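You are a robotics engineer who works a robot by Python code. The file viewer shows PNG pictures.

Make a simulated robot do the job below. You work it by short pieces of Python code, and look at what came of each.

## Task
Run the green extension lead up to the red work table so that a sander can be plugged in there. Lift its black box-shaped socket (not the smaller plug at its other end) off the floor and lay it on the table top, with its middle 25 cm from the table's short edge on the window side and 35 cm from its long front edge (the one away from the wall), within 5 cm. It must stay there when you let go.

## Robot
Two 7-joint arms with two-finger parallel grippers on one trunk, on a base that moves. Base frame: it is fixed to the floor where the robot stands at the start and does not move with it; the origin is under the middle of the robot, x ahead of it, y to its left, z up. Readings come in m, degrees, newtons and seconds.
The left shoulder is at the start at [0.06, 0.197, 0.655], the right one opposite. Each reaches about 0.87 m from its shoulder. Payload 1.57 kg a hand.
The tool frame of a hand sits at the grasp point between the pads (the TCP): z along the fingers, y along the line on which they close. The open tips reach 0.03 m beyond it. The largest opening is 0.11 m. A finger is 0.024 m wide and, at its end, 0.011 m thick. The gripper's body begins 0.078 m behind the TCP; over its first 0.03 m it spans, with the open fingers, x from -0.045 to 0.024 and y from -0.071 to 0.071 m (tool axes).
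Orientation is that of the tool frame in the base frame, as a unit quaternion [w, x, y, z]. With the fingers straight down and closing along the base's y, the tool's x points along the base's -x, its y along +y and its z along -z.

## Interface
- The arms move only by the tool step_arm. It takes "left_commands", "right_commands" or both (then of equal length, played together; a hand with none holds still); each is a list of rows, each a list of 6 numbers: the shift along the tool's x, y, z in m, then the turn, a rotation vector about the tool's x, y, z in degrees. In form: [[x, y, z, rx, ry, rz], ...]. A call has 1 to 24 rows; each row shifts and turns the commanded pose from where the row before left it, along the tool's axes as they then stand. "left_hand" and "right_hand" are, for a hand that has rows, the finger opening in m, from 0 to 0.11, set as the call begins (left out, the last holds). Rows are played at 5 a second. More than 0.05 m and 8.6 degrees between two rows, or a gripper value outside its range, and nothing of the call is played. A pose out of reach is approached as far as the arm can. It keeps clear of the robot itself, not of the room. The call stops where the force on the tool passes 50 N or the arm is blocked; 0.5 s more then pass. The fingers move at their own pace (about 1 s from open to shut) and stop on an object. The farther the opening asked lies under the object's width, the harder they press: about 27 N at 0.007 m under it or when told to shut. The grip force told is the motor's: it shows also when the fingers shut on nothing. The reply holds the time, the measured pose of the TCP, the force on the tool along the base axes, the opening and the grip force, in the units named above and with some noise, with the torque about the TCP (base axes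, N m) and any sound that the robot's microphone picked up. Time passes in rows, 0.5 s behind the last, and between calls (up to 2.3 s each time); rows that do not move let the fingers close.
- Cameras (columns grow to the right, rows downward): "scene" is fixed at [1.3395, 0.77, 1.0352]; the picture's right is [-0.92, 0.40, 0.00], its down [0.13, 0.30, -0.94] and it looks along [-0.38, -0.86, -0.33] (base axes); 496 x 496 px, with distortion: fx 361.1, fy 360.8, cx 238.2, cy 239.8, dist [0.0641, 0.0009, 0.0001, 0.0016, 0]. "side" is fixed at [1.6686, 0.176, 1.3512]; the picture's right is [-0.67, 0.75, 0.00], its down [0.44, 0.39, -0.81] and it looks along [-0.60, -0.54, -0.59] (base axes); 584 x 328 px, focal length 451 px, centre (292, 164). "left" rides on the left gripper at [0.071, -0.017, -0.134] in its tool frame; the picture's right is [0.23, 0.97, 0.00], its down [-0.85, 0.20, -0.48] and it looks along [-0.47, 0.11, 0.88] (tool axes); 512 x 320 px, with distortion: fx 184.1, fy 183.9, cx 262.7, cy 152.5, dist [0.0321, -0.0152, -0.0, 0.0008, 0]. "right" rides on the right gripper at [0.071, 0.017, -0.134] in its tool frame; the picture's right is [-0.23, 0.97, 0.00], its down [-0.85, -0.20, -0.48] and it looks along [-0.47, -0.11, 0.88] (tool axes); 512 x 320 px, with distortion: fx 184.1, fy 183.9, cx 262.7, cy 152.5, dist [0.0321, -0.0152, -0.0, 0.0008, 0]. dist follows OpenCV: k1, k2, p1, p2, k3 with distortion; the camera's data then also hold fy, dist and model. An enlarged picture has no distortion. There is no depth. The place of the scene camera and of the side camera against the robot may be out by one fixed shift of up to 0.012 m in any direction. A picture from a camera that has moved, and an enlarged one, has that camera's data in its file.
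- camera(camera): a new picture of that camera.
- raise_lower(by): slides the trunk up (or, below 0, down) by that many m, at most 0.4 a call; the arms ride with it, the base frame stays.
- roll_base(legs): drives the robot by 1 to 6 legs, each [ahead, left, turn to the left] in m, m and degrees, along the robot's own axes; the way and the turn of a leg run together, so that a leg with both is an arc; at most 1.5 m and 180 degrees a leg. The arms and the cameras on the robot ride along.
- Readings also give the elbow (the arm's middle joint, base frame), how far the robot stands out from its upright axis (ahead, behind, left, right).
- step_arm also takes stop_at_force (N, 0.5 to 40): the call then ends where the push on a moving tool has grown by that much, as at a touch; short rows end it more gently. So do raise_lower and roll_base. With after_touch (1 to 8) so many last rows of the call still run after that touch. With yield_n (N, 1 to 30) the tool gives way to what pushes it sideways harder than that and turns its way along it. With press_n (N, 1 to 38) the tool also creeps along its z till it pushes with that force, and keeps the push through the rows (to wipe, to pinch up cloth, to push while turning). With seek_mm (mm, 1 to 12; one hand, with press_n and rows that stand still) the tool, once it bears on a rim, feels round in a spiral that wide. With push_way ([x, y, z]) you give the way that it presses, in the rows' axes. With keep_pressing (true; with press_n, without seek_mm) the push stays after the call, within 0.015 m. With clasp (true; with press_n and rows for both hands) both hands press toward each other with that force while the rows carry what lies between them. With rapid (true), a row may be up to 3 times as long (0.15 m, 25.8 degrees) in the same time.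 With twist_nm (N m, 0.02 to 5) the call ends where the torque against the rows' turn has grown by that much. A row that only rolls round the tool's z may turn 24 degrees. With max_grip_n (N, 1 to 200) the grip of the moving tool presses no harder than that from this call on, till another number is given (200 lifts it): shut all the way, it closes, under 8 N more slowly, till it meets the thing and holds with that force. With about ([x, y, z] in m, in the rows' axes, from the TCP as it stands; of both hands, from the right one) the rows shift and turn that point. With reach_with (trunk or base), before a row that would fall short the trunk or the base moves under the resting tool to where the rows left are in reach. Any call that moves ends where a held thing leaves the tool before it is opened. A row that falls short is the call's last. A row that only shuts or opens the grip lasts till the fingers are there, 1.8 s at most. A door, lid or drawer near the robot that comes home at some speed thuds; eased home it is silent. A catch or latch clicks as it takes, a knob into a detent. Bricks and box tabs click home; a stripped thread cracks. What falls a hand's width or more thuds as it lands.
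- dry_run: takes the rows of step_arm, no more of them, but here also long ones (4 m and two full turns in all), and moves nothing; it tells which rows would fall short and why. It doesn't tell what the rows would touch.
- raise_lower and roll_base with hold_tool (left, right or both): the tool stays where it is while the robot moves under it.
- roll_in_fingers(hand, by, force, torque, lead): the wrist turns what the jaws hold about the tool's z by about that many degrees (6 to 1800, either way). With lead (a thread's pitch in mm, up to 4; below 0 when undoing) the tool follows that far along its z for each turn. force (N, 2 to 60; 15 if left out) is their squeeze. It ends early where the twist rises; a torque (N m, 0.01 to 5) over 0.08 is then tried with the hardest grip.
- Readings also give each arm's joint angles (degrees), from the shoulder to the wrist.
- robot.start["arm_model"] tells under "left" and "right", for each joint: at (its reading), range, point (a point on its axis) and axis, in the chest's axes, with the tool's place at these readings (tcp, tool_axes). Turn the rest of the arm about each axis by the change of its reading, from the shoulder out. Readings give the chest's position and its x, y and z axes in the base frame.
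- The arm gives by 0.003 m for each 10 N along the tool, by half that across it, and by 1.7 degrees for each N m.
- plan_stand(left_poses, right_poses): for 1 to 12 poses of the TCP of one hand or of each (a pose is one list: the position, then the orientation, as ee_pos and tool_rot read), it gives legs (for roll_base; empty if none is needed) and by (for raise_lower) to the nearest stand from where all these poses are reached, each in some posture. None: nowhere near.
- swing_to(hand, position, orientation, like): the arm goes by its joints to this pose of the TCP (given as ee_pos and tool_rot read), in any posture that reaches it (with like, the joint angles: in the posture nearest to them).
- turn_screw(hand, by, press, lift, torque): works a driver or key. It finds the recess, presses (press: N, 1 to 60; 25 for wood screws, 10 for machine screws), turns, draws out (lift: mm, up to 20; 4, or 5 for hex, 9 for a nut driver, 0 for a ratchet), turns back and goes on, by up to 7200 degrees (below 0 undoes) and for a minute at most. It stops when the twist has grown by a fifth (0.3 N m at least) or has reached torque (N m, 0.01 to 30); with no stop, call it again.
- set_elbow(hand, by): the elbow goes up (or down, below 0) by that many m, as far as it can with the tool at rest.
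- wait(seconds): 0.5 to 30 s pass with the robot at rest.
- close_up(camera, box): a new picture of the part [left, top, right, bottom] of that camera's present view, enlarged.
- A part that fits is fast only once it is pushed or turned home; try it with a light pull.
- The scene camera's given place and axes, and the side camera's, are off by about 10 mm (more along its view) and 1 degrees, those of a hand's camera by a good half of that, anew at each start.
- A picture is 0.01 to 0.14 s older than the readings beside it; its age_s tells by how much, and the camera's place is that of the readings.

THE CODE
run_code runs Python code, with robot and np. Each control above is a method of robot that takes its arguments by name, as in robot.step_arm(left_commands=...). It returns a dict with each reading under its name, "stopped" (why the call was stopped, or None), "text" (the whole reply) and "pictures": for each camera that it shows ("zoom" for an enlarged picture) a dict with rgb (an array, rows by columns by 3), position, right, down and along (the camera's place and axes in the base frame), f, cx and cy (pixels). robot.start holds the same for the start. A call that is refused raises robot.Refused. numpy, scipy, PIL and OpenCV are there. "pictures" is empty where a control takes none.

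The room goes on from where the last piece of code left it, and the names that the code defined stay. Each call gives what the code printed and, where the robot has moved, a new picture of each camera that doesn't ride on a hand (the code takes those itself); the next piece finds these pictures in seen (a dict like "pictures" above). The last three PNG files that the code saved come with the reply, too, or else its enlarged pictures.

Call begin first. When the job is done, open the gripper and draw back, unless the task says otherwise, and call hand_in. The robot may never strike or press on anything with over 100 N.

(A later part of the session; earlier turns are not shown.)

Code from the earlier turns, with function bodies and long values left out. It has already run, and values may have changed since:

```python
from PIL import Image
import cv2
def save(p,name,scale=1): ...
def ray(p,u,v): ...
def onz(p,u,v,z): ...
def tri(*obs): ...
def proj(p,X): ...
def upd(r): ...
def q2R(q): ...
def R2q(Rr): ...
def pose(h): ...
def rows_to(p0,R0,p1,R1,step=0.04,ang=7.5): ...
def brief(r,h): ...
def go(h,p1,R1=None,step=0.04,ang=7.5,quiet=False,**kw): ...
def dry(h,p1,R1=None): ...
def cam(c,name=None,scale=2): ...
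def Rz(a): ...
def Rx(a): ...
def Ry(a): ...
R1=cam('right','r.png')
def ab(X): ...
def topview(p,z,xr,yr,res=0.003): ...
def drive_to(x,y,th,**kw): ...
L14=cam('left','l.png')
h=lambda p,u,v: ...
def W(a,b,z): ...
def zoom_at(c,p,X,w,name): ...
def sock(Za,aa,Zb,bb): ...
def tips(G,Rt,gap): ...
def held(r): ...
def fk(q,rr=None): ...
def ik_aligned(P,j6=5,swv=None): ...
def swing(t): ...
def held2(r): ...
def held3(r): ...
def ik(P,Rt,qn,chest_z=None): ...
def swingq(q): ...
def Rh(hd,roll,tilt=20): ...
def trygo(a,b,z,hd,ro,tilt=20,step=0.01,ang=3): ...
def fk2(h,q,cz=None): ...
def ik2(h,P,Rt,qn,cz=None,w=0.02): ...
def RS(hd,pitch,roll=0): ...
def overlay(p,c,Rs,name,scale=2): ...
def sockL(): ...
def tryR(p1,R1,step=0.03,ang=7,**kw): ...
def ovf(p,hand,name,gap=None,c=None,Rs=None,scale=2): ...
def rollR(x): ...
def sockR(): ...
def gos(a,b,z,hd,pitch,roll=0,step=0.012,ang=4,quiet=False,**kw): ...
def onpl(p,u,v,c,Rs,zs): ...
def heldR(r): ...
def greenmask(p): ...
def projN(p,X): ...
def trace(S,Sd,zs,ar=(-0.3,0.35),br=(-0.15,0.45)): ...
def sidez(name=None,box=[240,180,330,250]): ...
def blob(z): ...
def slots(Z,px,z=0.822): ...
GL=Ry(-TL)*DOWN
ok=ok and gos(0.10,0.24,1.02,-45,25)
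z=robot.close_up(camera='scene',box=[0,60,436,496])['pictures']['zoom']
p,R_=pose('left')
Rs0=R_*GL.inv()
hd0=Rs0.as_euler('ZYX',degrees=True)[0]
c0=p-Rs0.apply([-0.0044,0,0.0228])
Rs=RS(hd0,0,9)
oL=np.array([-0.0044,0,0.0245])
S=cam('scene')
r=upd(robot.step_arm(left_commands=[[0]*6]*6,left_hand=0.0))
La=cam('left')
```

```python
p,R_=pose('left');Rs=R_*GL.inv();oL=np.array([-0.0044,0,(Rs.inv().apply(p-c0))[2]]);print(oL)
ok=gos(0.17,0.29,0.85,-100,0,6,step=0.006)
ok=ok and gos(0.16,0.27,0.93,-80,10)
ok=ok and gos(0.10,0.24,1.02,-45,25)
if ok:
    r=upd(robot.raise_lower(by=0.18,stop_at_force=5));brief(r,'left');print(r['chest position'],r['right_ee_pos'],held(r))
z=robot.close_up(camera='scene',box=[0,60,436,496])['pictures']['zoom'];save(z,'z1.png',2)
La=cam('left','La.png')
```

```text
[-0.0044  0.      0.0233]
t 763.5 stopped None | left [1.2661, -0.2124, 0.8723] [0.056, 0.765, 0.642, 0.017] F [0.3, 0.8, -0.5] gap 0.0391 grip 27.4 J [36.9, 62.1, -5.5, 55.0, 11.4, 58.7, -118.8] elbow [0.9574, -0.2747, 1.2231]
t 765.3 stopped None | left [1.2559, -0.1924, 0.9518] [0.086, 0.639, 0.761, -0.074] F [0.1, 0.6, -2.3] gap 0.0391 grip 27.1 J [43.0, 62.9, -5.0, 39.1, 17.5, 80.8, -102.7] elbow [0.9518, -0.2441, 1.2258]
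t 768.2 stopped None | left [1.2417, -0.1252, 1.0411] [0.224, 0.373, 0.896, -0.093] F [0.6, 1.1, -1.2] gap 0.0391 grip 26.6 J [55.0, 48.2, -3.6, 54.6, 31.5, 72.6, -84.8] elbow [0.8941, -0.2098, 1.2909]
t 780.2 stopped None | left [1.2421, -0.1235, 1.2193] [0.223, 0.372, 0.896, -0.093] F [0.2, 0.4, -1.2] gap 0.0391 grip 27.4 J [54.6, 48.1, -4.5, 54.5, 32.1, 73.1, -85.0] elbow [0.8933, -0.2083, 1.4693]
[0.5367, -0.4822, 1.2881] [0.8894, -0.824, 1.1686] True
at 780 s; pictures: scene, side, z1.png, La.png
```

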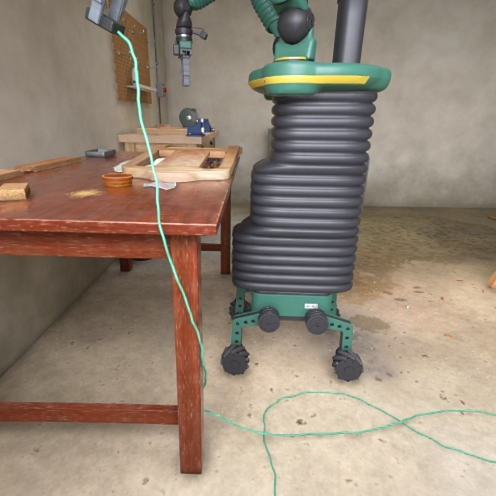

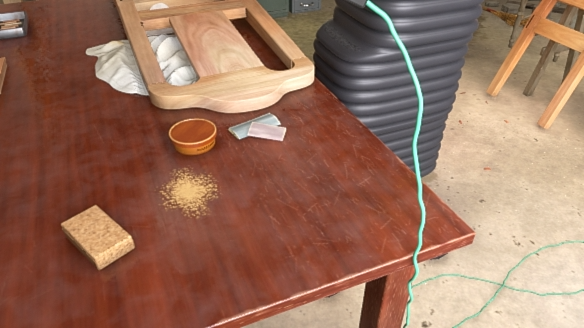

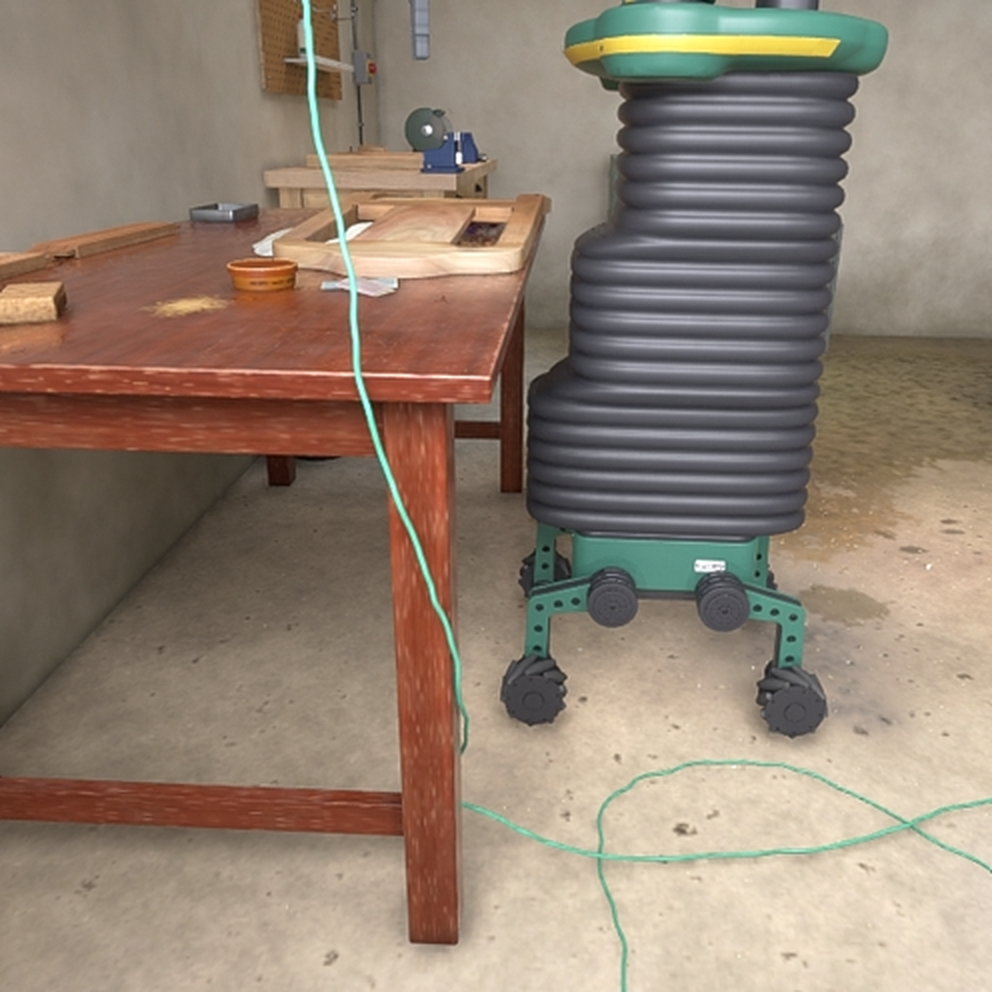

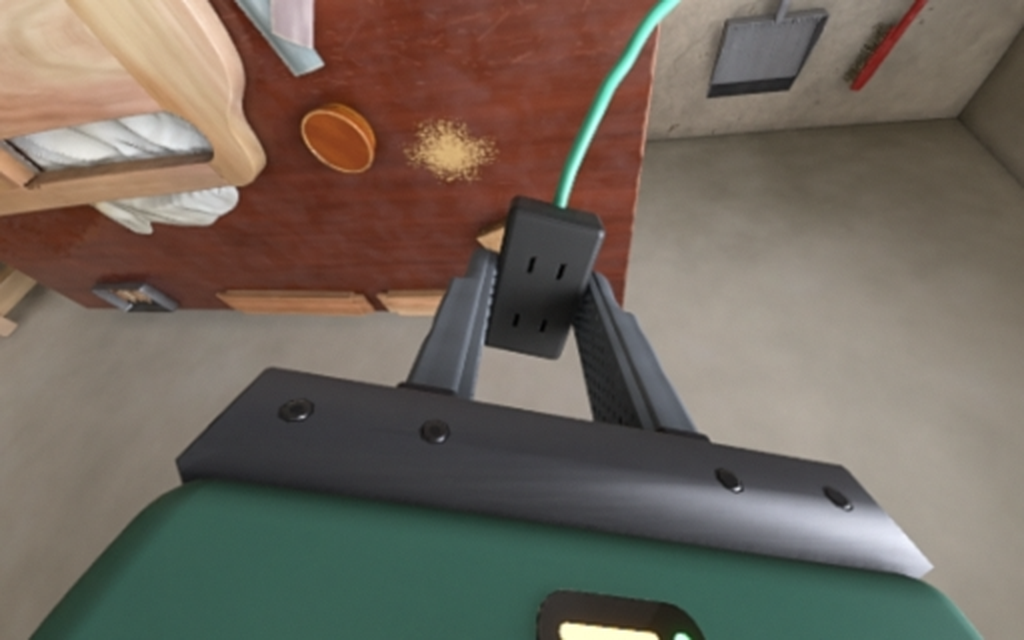

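```python
for n,(u,v) in dict(pan=(770,50),handle=(782,3),brush=(880,50),bh=(920,3)).items(): print(n,ab(onz(La,u/2,v/2,0.01)))
ok=gos(-0.02,0.2,1.23,-15,45)
ok=ok and gos(-0.15,0.18,1.28,10,60)
if ok:
    r=upd(robot.raise_lower(by=0.18,stop_at_force=5));brief(r,'left');print(r['chest position'],r['right_ee_pos'],held(r))
z=robot.close_up(camera='scene',box=[0,60,436,496])['pictures']['zoom'];save(z,'z1.png',2)
La=cam('left','La.png')
```

```text
pan [-0.4289  0.6716]
handle [-0.4187  0.5583]
brush [-0.723   0.7033]
bh [-0.7594  0.5941]
t 783.5 stopped None | left [1.2468, -0.0033, 1.2442] [0.405, 0.118, 0.905, -0.052] F [-0.3, 0.7, -1.3] gap 0.0391 grip 26.7 J [69.4, 44.4, 0.3, 66.4, 52.5, 52.5, -85.3] elbow [0.8502, -0.163, 1.4875]
t 786.6 stopped None | left [1.2831, 0.1147, 1.2878] [0.521, -0.074, 0.849, 0.046] F [0.6, 0.1, -1.5] gap 0.0391 grip 27.5 J [73.5, 50.0, 3.3, 57.8, 65.2, 33.1, -81.5] elbow [0.8491, -0.1417, 1.4642]
t 798.6 stopped None | left [1.2836, 0.1141, 1.4674] [0.521, -0.074, 0.849, 0.046] F [0.7, -0.1, -0.6] gap 0.0391 grip 26.3 J [72.9, 49.9, 2.0, 58.0, 66.8, 33.4, -82.3] elbow [0.8517, -0.1419, 1.6434]
[0.5347, -0.4813, 1.4689] [0.8899, -0.8233, 1.3482] True
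at 799 s; pictures: scene, side, z1.png, La.png
```

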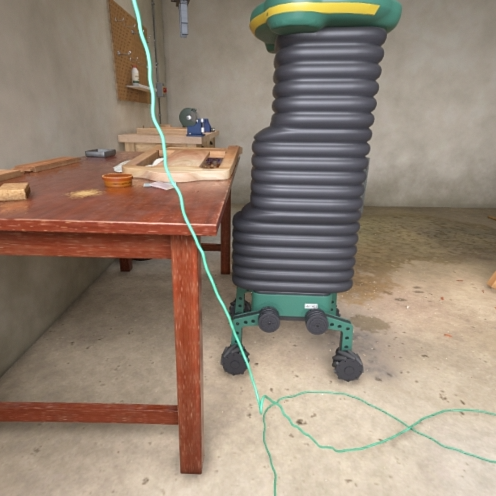

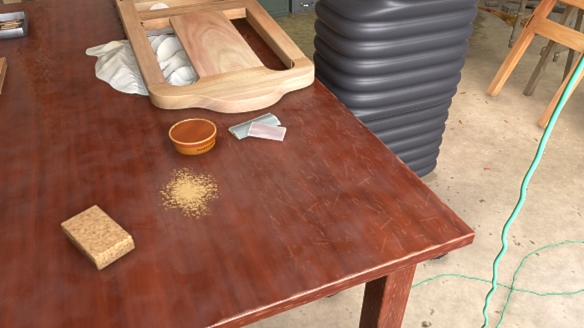

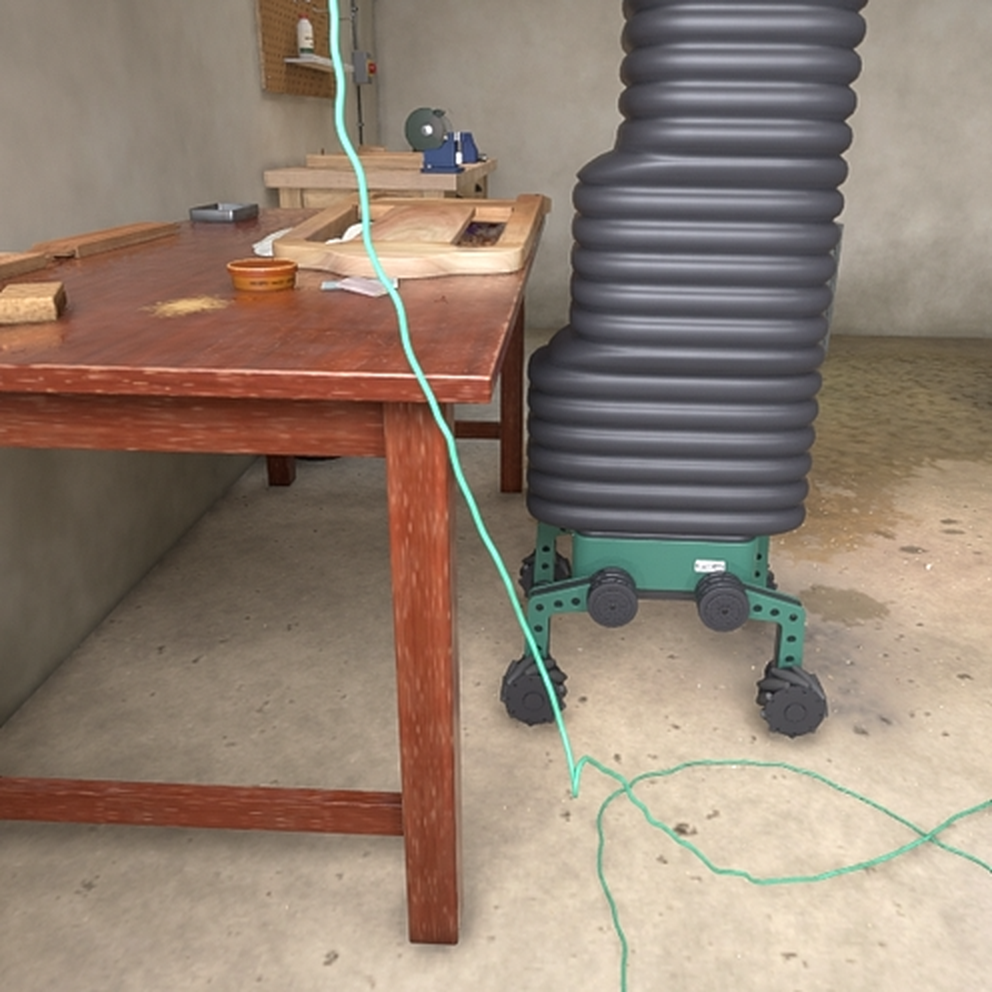

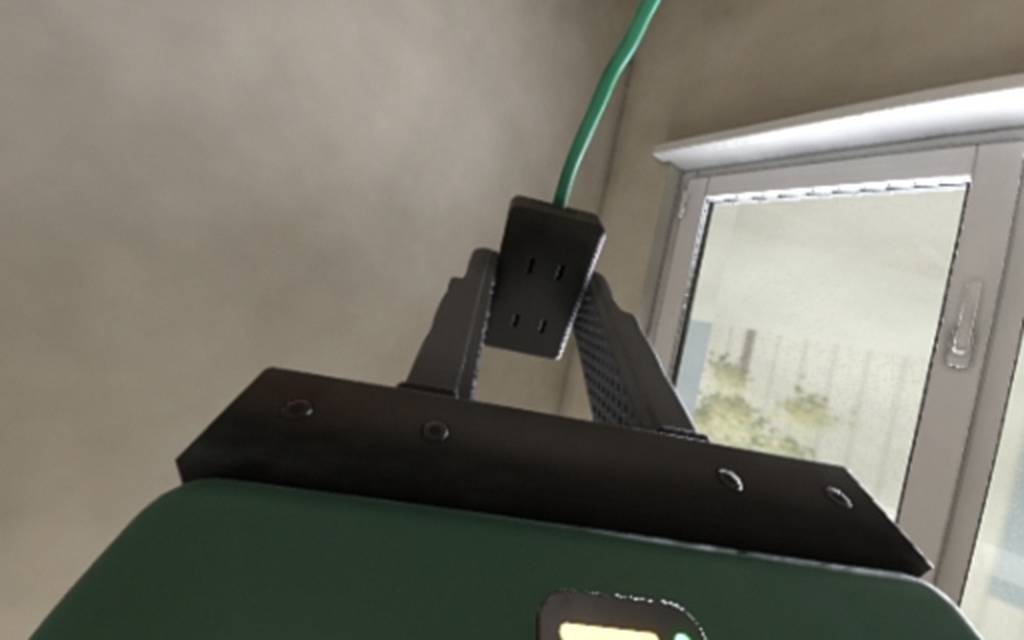

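```python
names=['L1','R1','L2','L3','L5','L8','L9','L10','L11','L12','L13','R13','L14','L15','L16','L17']
def floormap(ps,name,xr=(-1.0,1.4),yr=(-0.6,1.4),res=0.003):
    X,Y=np.meshgrid(np.arange(*xr,res),np.arange(yr[1],yr[0],-res));P=np.c_[X.ravel(),Y.ravel(),np.full(X.size,0.003)]
    outs=[]
    for p in ps:
        d=P-np.array(p['position']);zc=d@p['along'];uv=projN(p,P);rr=np.hypot(d@p['right'],d@p['down'])/np.maximum(zc,1e-6)
        uv[(zc<=0)|(rr>1.7)]=-10
        outs.append(cv2.remap(np.array(p['rgb']).astype(np.uint8),uv[:,0].reshape(X.shape).astype(np.float32),uv[:,1].reshape(X.shape).astype(np.float32),cv2.INTER_LINEAR))
    return outs
ims=[np.array(globals()[n]['rgb']).astype(np.uint8) for n in names]
ims=[cv2.resize(i,(400,250)) for i in ims]
Image.fromarray(np.vstack([np.hstack(ims[i:i+4]) for i in range(0,16,4)])).save('m.png')
```

```text
at 799 s; pictures: m.png
```

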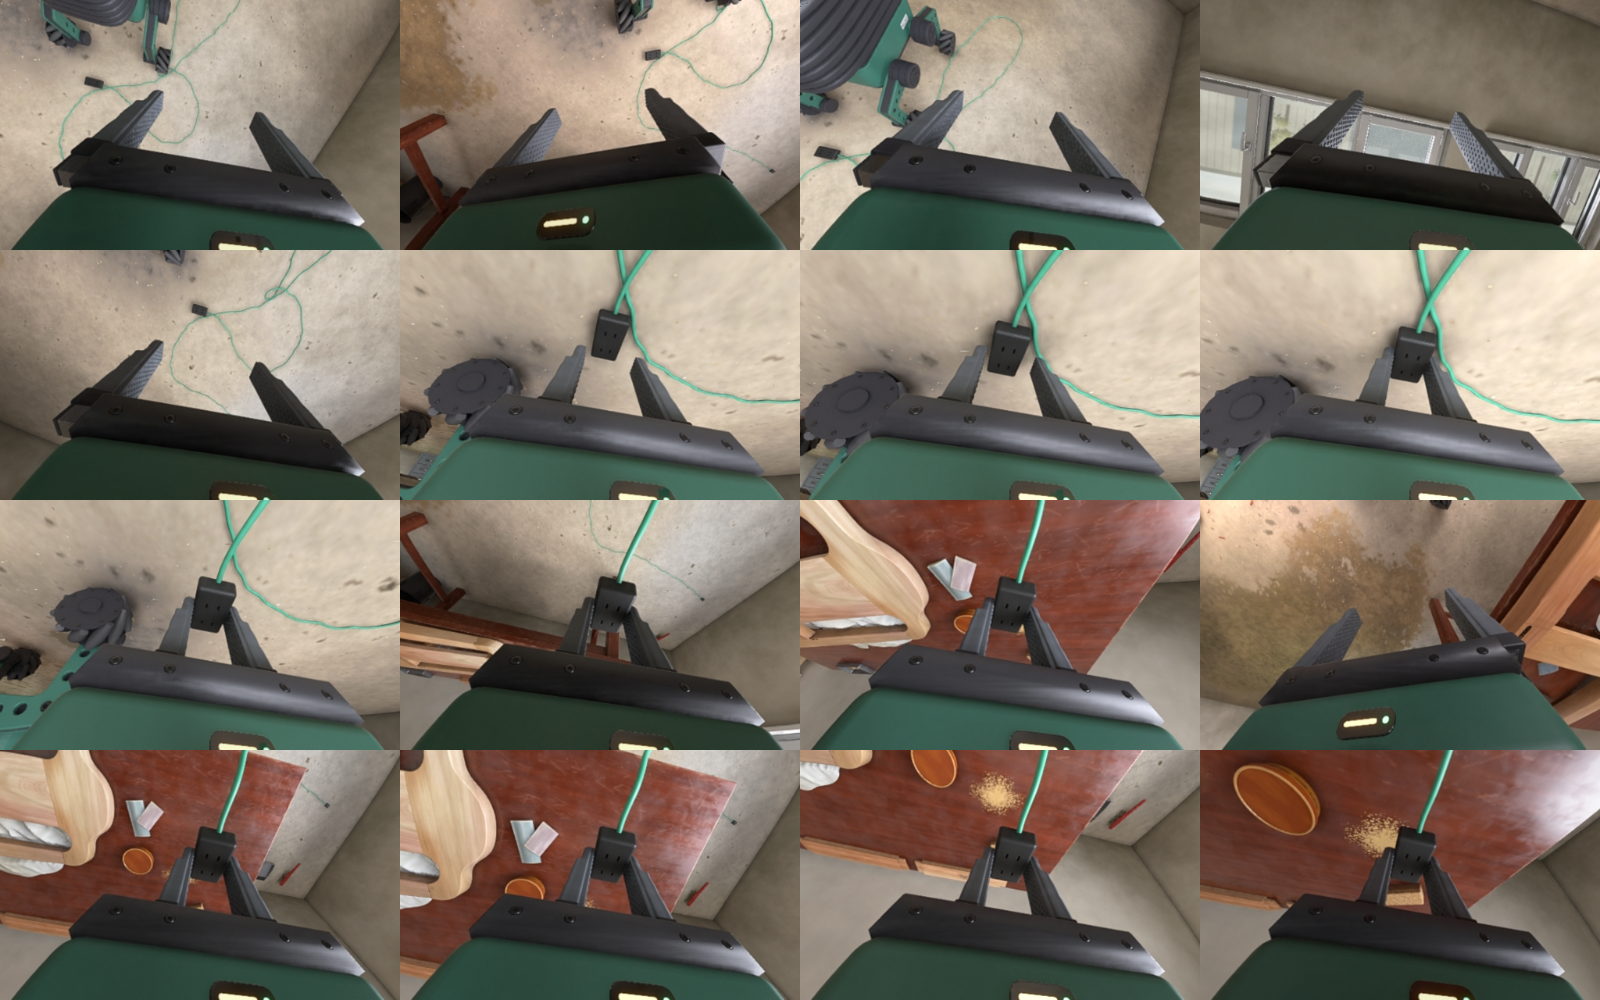

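```python
z=robot.close_up(camera='scene',box=[160,300,356,496])['pictures']['zoom']
ok=gos(-0.12,0.20,1.60,10,72,stop_at_force=4)
ok=ok and gos(-0.08,0.22,1.73,10,82,stop_at_force=4)
print(ok)
z=robot.close_up(camera='scene',box=[60,60,496,496])['pictures']['zoom'];save(z,'z1.png',2)
```

```text
t 805.5 stopped None | left [1.2878, 0.0784, 1.6038] [0.605, -0.07, 0.791, 0.054] F [-1.0, 0.4, -1.2] gap 0.039 grip 26.8 J [74.9, 37.9, 8.7, 63.5, 73.7, 30.3, -86.2] elbow [0.8197, -0.1695, 1.6899]
t 811.7 stopped None | left [1.2873, 0.0337, 1.7288] [0.674, -0.064, 0.734, 0.057] F [-0.3, 0.6, -0.9] gap 0.039 grip 27.4 J [73.8, 29.5, 11.6, 62.2, 76.4, 28.0, -83.4] elbow [0.8021, -0.1995, 1.7246]
True
at 812 s; pictures: scene, side, z1.png
```

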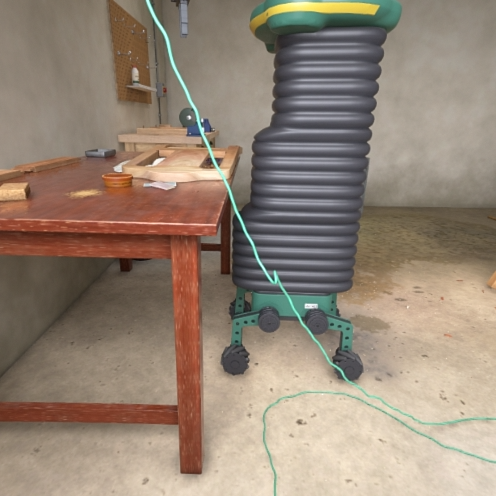

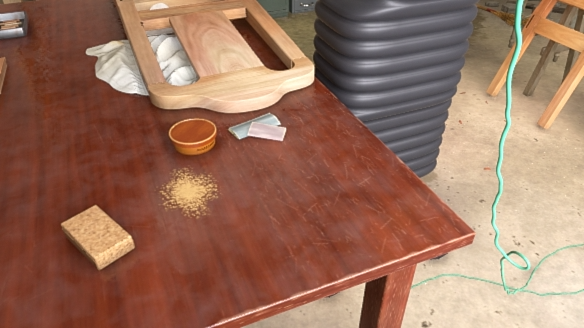

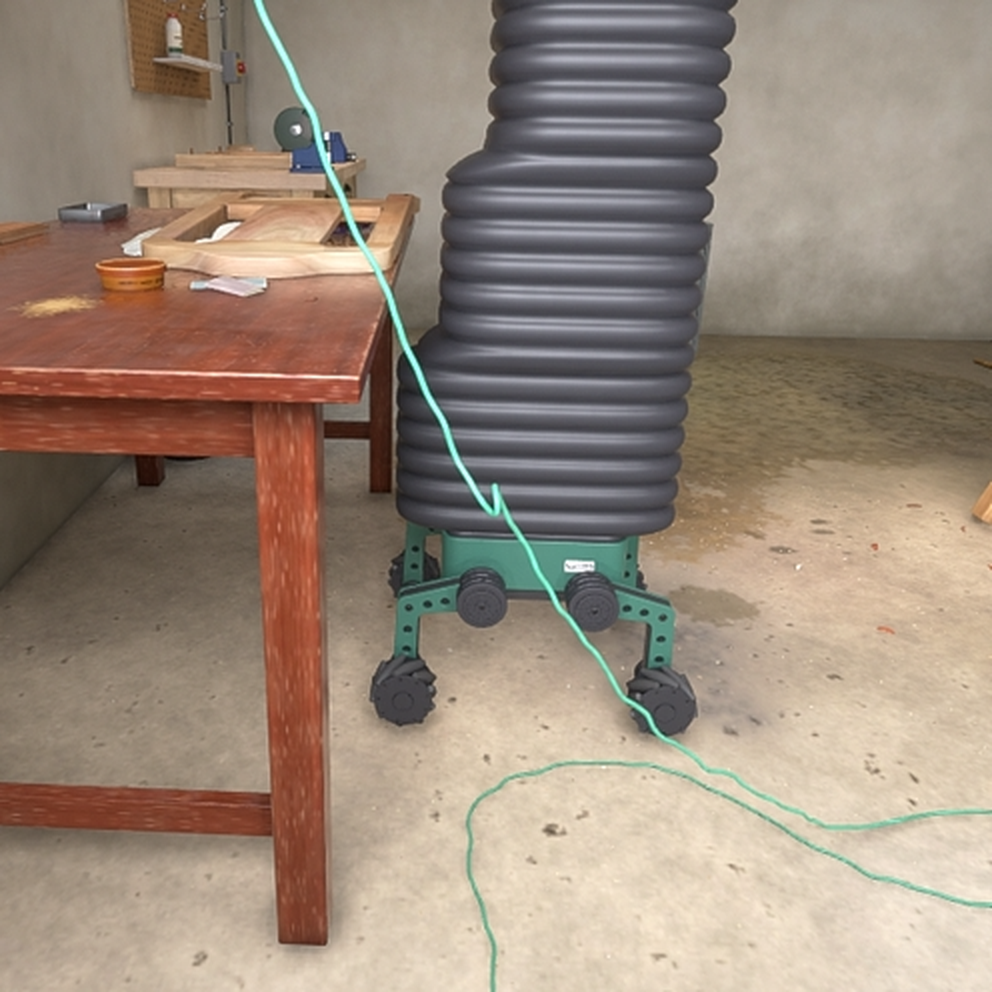

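```python
ok=gos(-0.12,0.24,1.58,10,70,step=0.02)
ok=ok and gos(-0.12,0.27,1.44,10,60,step=0.02)
z=robot.close_up(camera='scene',box=[60,160,396,496])['pictures']['zoom'];save(z,'z0.png',2)
if ok:
    r=upd(robot.raise_lower(by=-0.24));brief(r,'left');print(r['chest position'],r['right_ee_pos'],held(r))
z=robot.close_up(camera='scene',box=[60,160,396,496])['pictures']['zoom'];save(z,'z1.png',2)
```

```text
t 814.1 stopped None | left [1.3242, 0.0614, 1.5826] [0.595, -0.069, 0.799, 0.053] F [-0.5, 0.4, -1.1] gap 0.039 grip 27.0 J [70.0, 42.4, 7.7, 58.1, 68.3, 27.4, -80.2] elbow [0.8417, -0.1707, 1.6752]
t 816.3 stopped None | left [1.3483, 0.0473, 1.4482] [0.518, -0.074, 0.851, 0.047] F [0.6, 0.8, -1.2] gap 0.039 grip 27.2 J [63.4, 52.5, 1.9, 56.9, 65.6, 24.7, -77.7] elbow [0.8846, -0.1718, 1.6318]
t 820.4 stopped None | left [1.3491, 0.0471, 1.2094] [0.517, -0.074, 0.851, 0.043] F [-0.3, -0.3, -1.6] gap 0.039 grip 26.6 J [62.9, 52.8, 0.7, 56.0, 65.0, 25.7, -76.0] elbow [0.8887, -0.17, 1.3925]
[0.5364, -0.4812, 1.2296] [0.8886, -0.8251, 1.1091] True
at 821 s; pictures: scene, side, z0.png, z1.png
```

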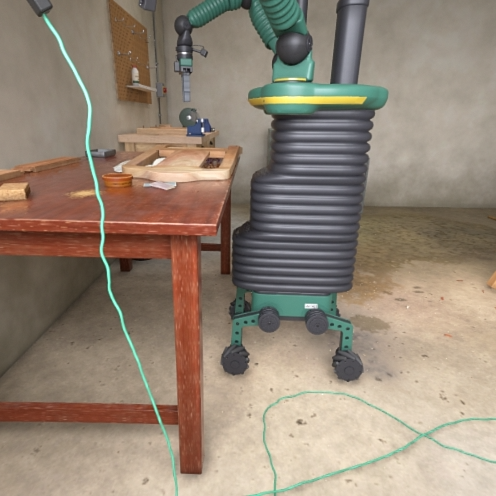

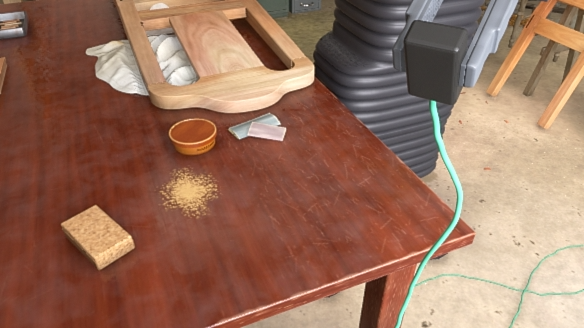

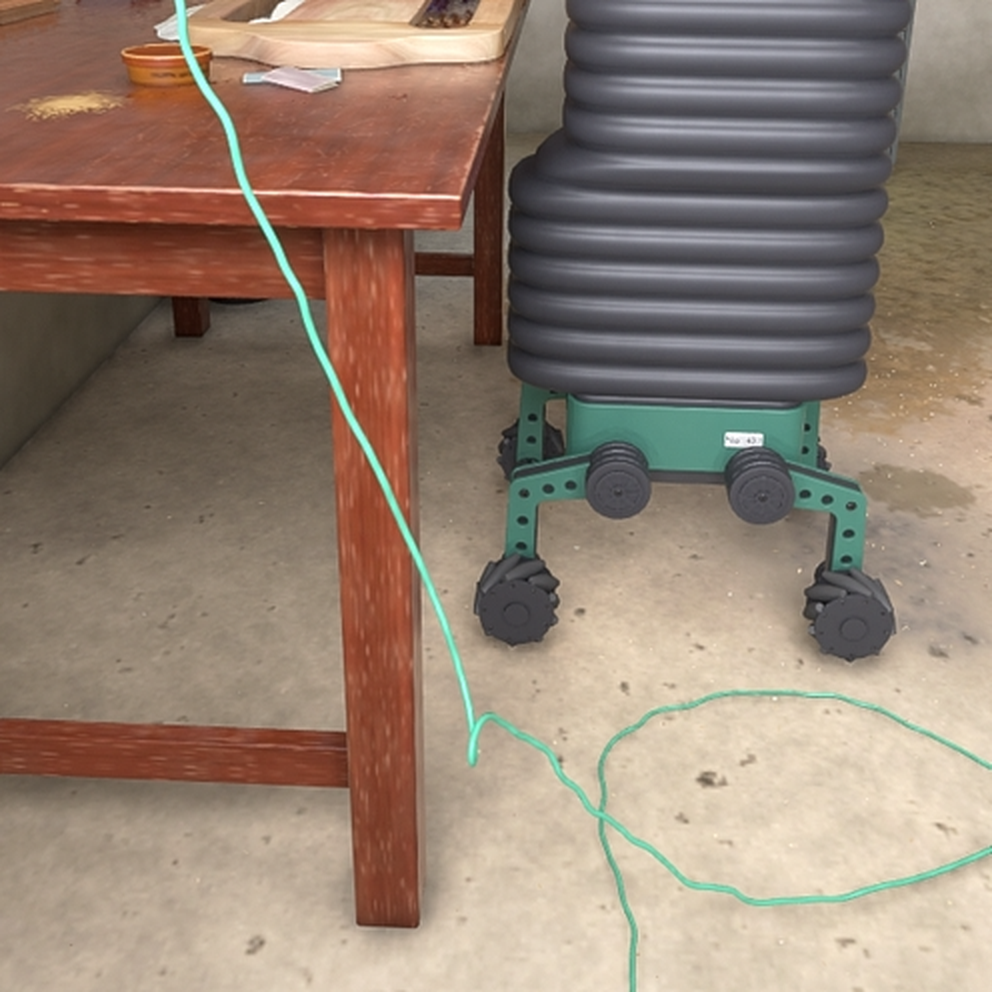

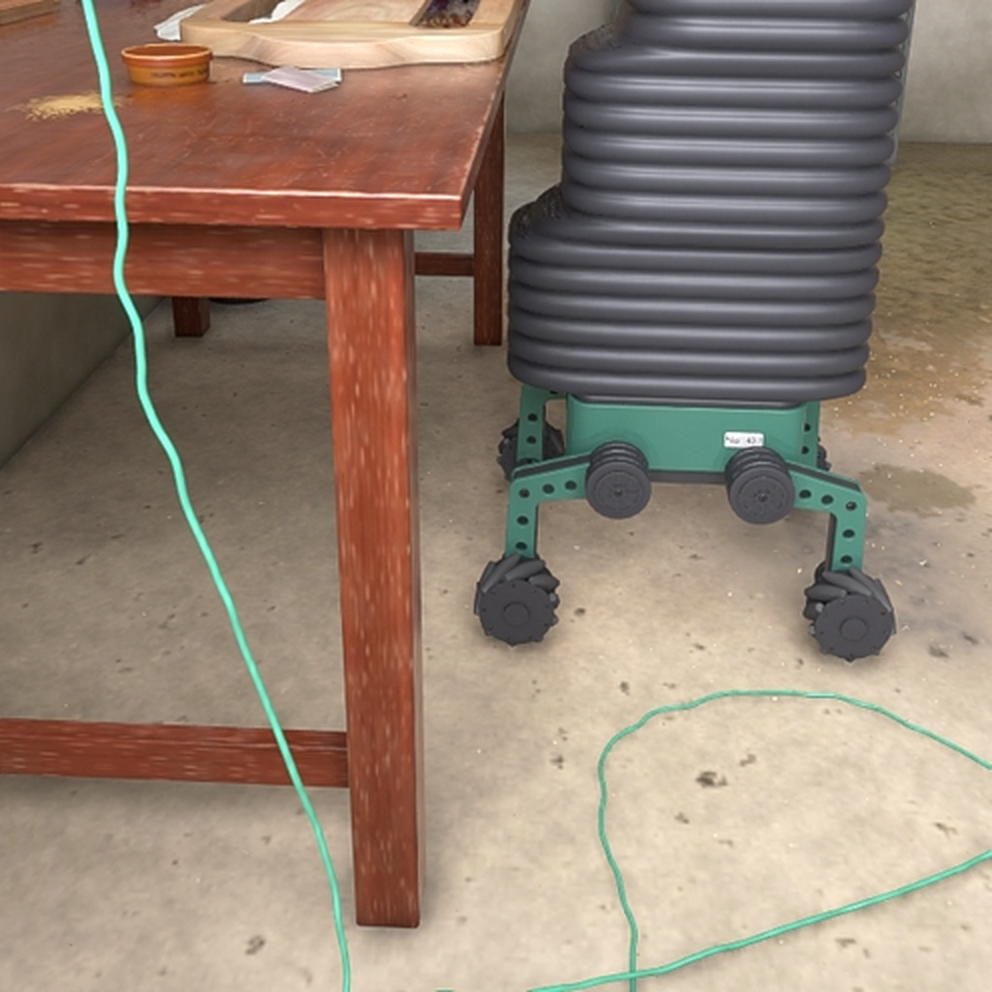

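```python
ok=gos(-0.14,0.10,1.20,10,50,step=0.02)
ok=ok and gos(-0.08,-0.05,1.20,0,30,step=0.02)
ok=ok and gos(0.03,-0.07,1.20,-15,5,step=0.02)
print(ok)
z=robot.close_up(camera='scene',box=[60,160,396,496])['pictures']['zoom'];save(z,'z1.png',2)
La=cam('left','La.png')
S=cam('scene');Sd=cam('side');trace(S,Sd,[0.6,0.7,0.8,0.9,1.0],br=(-0.25,0.3))
```

```text
t 823.1 stopped None | left [1.2064, 0.1399, 1.2112] [0.444, -0.078, 0.892, 0.04] F [-0.5, 0.0, -0.2] gap 0.039 grip 26.9 J [75.9, 45.9, -4.1, 62.1, 57.5, 42.5, -75.8] elbow [0.8278, -0.142, 1.4241]
t 825.4 stopped None | left [1.0507, 0.1519, 1.2175] [0.288, -0.001, 0.958, 0.002] F [0.4, 0.9, -1.1] gap 0.039 grip 26.3 J [83.1, 40.5, -11.8, 60.7, 40.8, 68.7, -76.7] elbow [0.7922, -0.136, 1.4454]
t 827.8 stopped None | left [0.9958, 0.0618, 1.2236] [0.066, 0.131, 0.989, -0.012] F [0.5, 0.1, -1.7] gap 0.039 grip 27.3 J [67.7, 30.7, -19.9, 70.2, 17.8, 79.2, -77.0] elbow [0.8033, -0.2009, 1.4826]
True
0.6 0.06 -0.242 0.0
0.7 0.0 -0.138 0.0
0.8 0.016 -0.146 0.0
0.9 0.028 -0.174 0.0
1.0 0.016 -0.158 81.7
at 828 s; pictures: scene, side, z1.png, La.png
```

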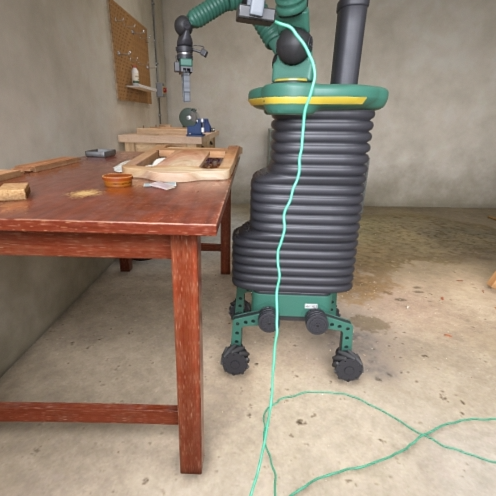

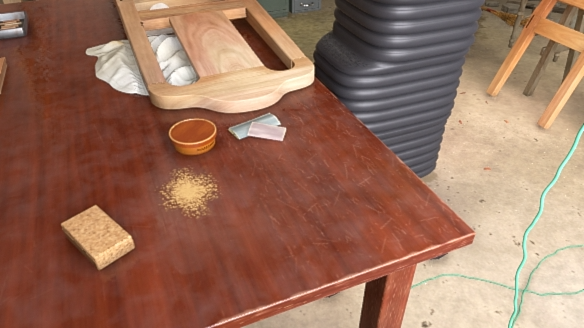

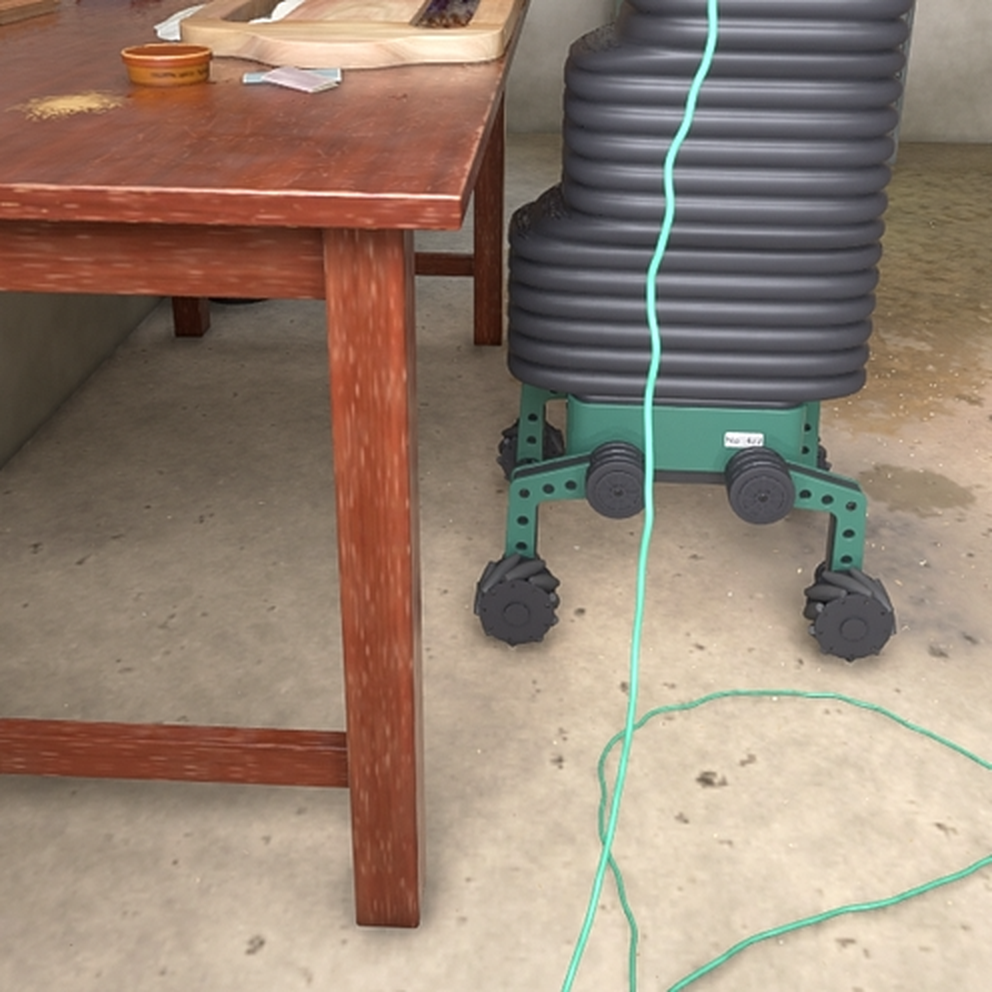

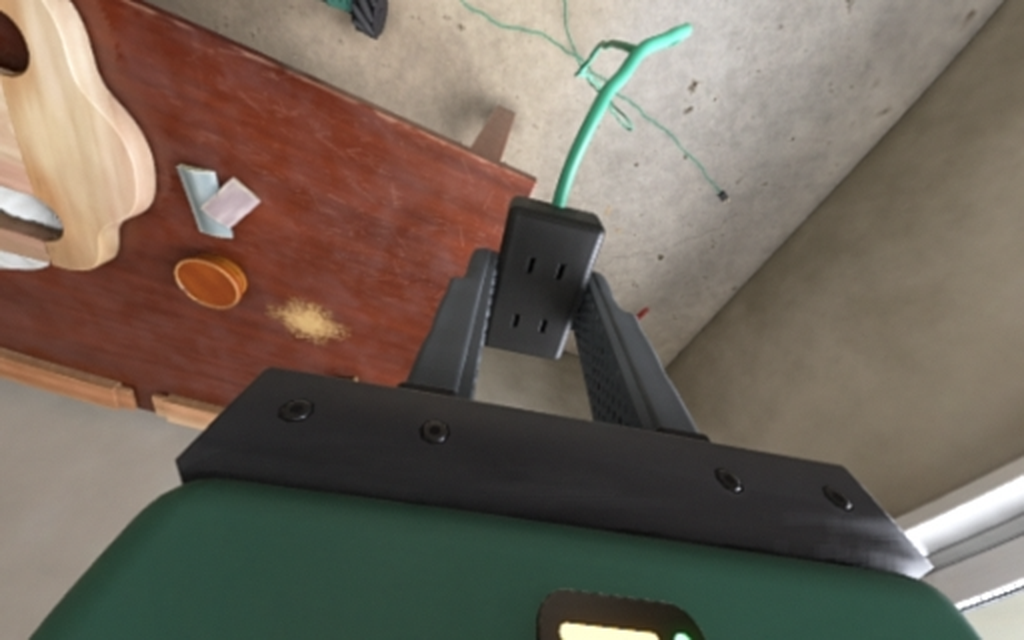

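```python
Zf=robot.close_up(camera='left',box=[220,0,396,110])['pictures']['zoom'];save(Zf,'Zf.png',2)
print('plug now',ab(onz(La,722/2,195/2,0.01)),'plug at start',ab(onz(R1,(772-400)*512/400,171*320/250,0.01)),ab(onz(L14,326*512/400,(805-750)*320/250,0.01)))
for u,v in [(630,128),(600,90),(575,55),(520,30),(465,3)]: print(ab(onz(La,u/2,v/2,0.02)))
```

```text
plug now [-0.7262  0.0127] plug at start [-0.7201  0.0195] [-0.7143  0.0111]
[-0.3032 -0.0493]
[-0.1605 -0.1047]
[-0.0484 -0.1537]
[ 0.1237 -0.1449]
[ 0.2875 -0.1404]
at 828 s; pictures: Zf.png
```

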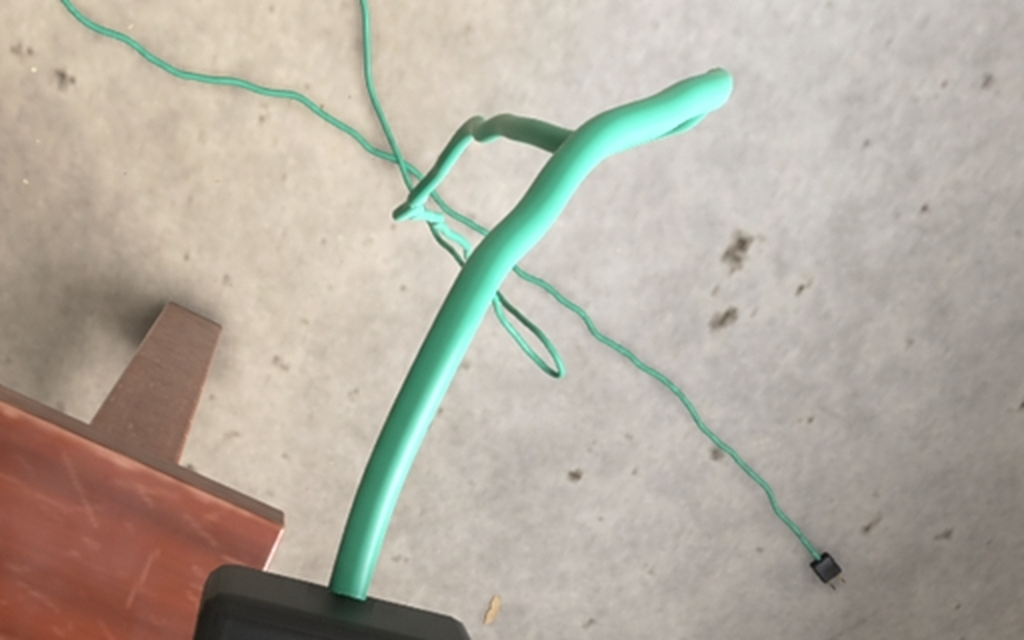

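```python
ok=gos(0.16,-0.01,1.20,-30,20,step=0.015)
ok=ok and gos(0.19,0.13,1.16,-35,20)
ok=ok and gos(0.22,0.26,1.07,-35,15)
ok=ok and gos(0.25,0.35,0.95,-35,8)
ok=ok and gos(0.26,0.38,0.85,-35,0)
print(ok)
S=cam('scene');Sd=cam('side')
z1=zoom_at('scene',S,W(0.15,0.15,0.78),240,'z1.png')
z2=zoom_at('side',Sd,W(0.17,0.18,0.82),360,'z2.png')
La=cam('left','La.png')
```

```text
t 830.7 stopped None | left [0.9922, -0.0792, 1.2177] [0.194, 0.252, 0.947, -0.048] F [-0.2, -1.1, -1.5] gap 0.039 grip 26.9 J [65.5, 8.8, -14.0, 104.4, 27.4, 66.3, -94.1] elbow [0.7299, -0.2731, 1.5325]
t 833.8 stopped None | left [1.1049, -0.161, 1.1814] [0.19, 0.297, 0.934, -0.063] F [0.1, 0.6, -0.5] gap 0.039 grip 26.8 J [53.5, 17.6, -6.4, 99.5, 28.2, 57.6, -83.0] elbow [0.7855, -0.2702, 1.5178]
t 837.9 stopped None | left [1.2144, -0.2446, 1.0916] [0.151, 0.294, 0.943, -0.046] F [-0.3, 0.3, -1.0] gap 0.039 grip 26.5 J [38.1, 36.4, -4.8, 85.9, 22.9, 47.9, -64.3] elbow [0.8803, -0.2848, 1.4583]
t 841.1 stopped None | left [1.283, -0.312, 0.9722] [0.091, 0.301, 0.949, -0.029] F [-0.4, -0.3, 0.4] gap 0.039 grip 26.6 J [26.9, 61.8, -7.7, 60.5, 17.9, 50.6, -49.7] elbow [0.9649, -0.3198, 1.346]
left hand would fall short: row 3 (row 3: the arm is stretched; short by 0.017 m and 1.0 degrees; the last pose is in reach with the trunk moved by -0.1 m; with reach_with the robot looks for a place from which the rows are in reach)
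False
at 841 s; pictures: scene, side, z1.png, z2.png, La.png
```

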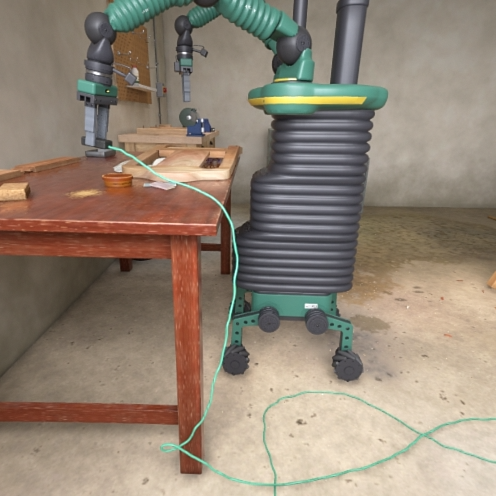

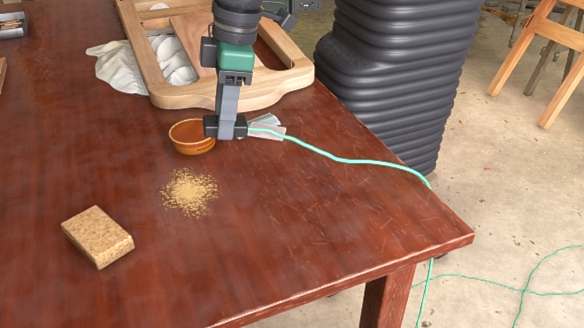

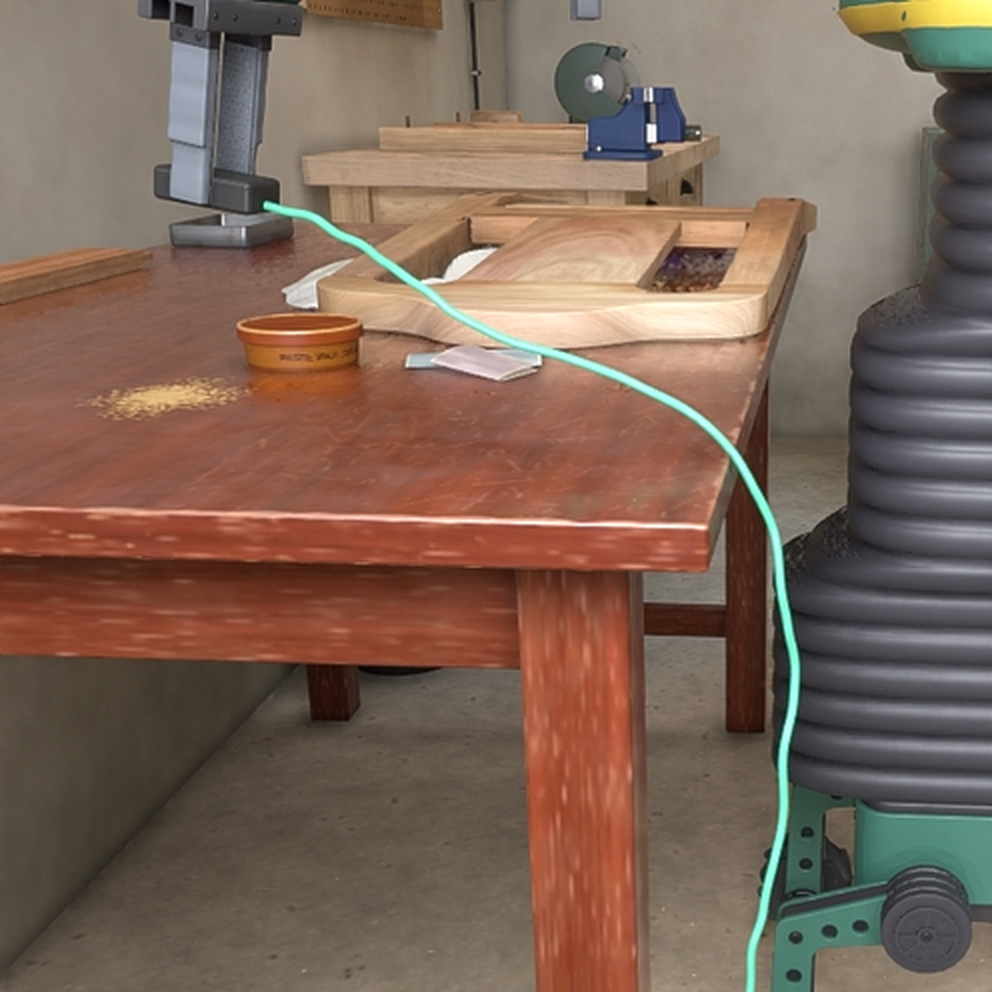

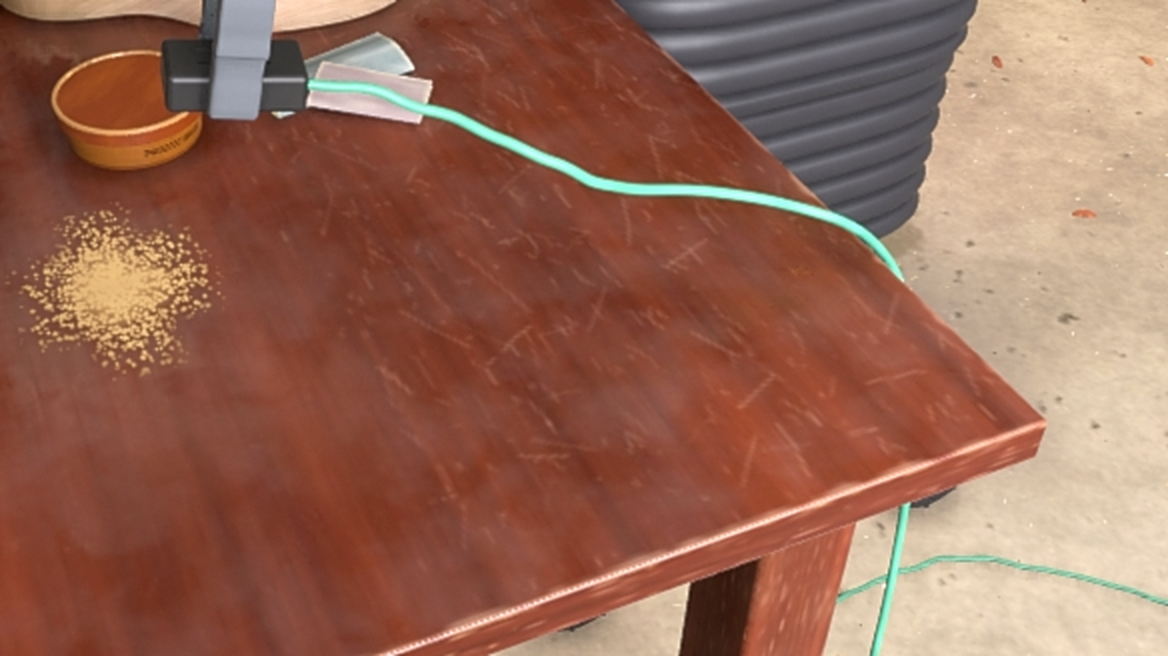

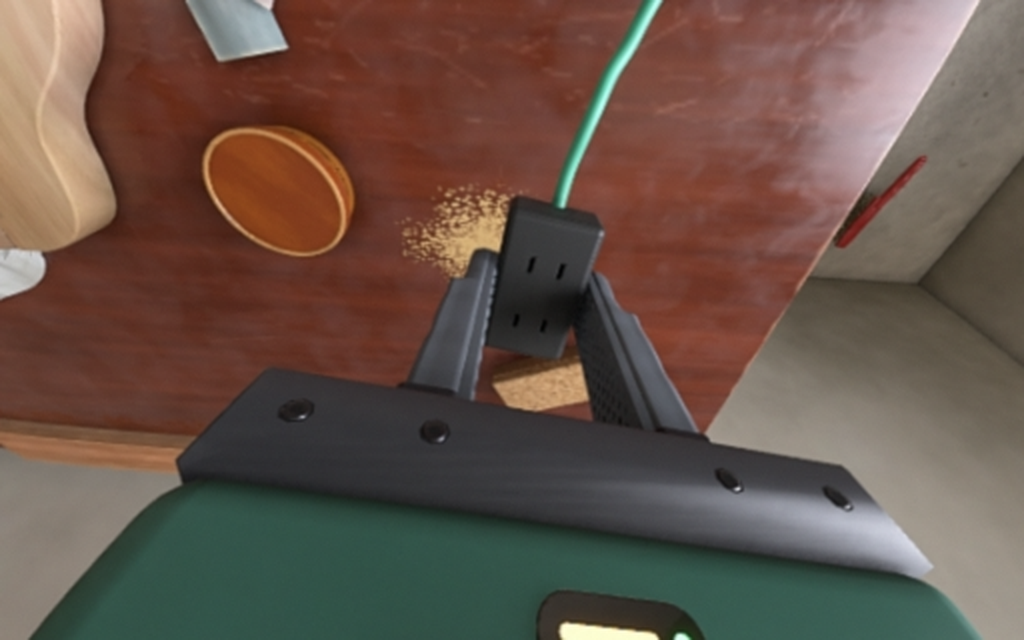

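```python
r=upd(robot.raise_lower(by=-0.11,hold_tool='left'));brief(r,'left');print(r['right_ee_pos'])
ok=gos(0.26,0.375,0.86,-42,0)
ok=ok and gos(0.25,0.355,0.821,-42,0,step=0.005)
print(ok)
S=cam('scene');Sd=cam('side')
z1=zoom_at('scene',S,W(0.15,0.15,0.78),240,'z1.png')
z2=zoom_at('side',Sd,W(0.17,0.18,0.82),360,'z2.png')
La=cam('left','La.png')
```

```text
t 843.6 stopped None | left [1.2836, -0.312, 0.9732] [0.09, 0.301, 0.949, -0.029] F [0.3, 0.4, 0.1] gap 0.039 grip 26.5 J [25.9, 52.8, -10.2, 56.7, 17.1, 63.4, -47.3] elbow [0.9406, -0.3246, 1.283]
[0.8896, -0.8245, 0.9984]
t 846.2 stopped None | left [1.3047, -0.3327, 0.8826] [0.027, 0.358, 0.933, -0.011] F [-0.4, -0.1, -1.5] gap 0.039 grip 27.1 J [24.4, 76.0, -10.5, 27.3, 13.0, 74.8, -46.0] elbow [0.9817, -0.3367, 1.1624]
t 848.4 stopped None | left [1.2922, -0.3158, 0.8436] [0.022, 0.359, 0.933, -0.007] F [-0.2, 0.2, 0.0] gap 0.039 grip 26.6 J [24.9, 74.0, -10.3, 38.6, 12.8, 66.1, -48.7] elbow [0.9786, -0.3311, 1.1745]
True
at 848 s; pictures: scene, side, z1.png, z2.png, La.png
```

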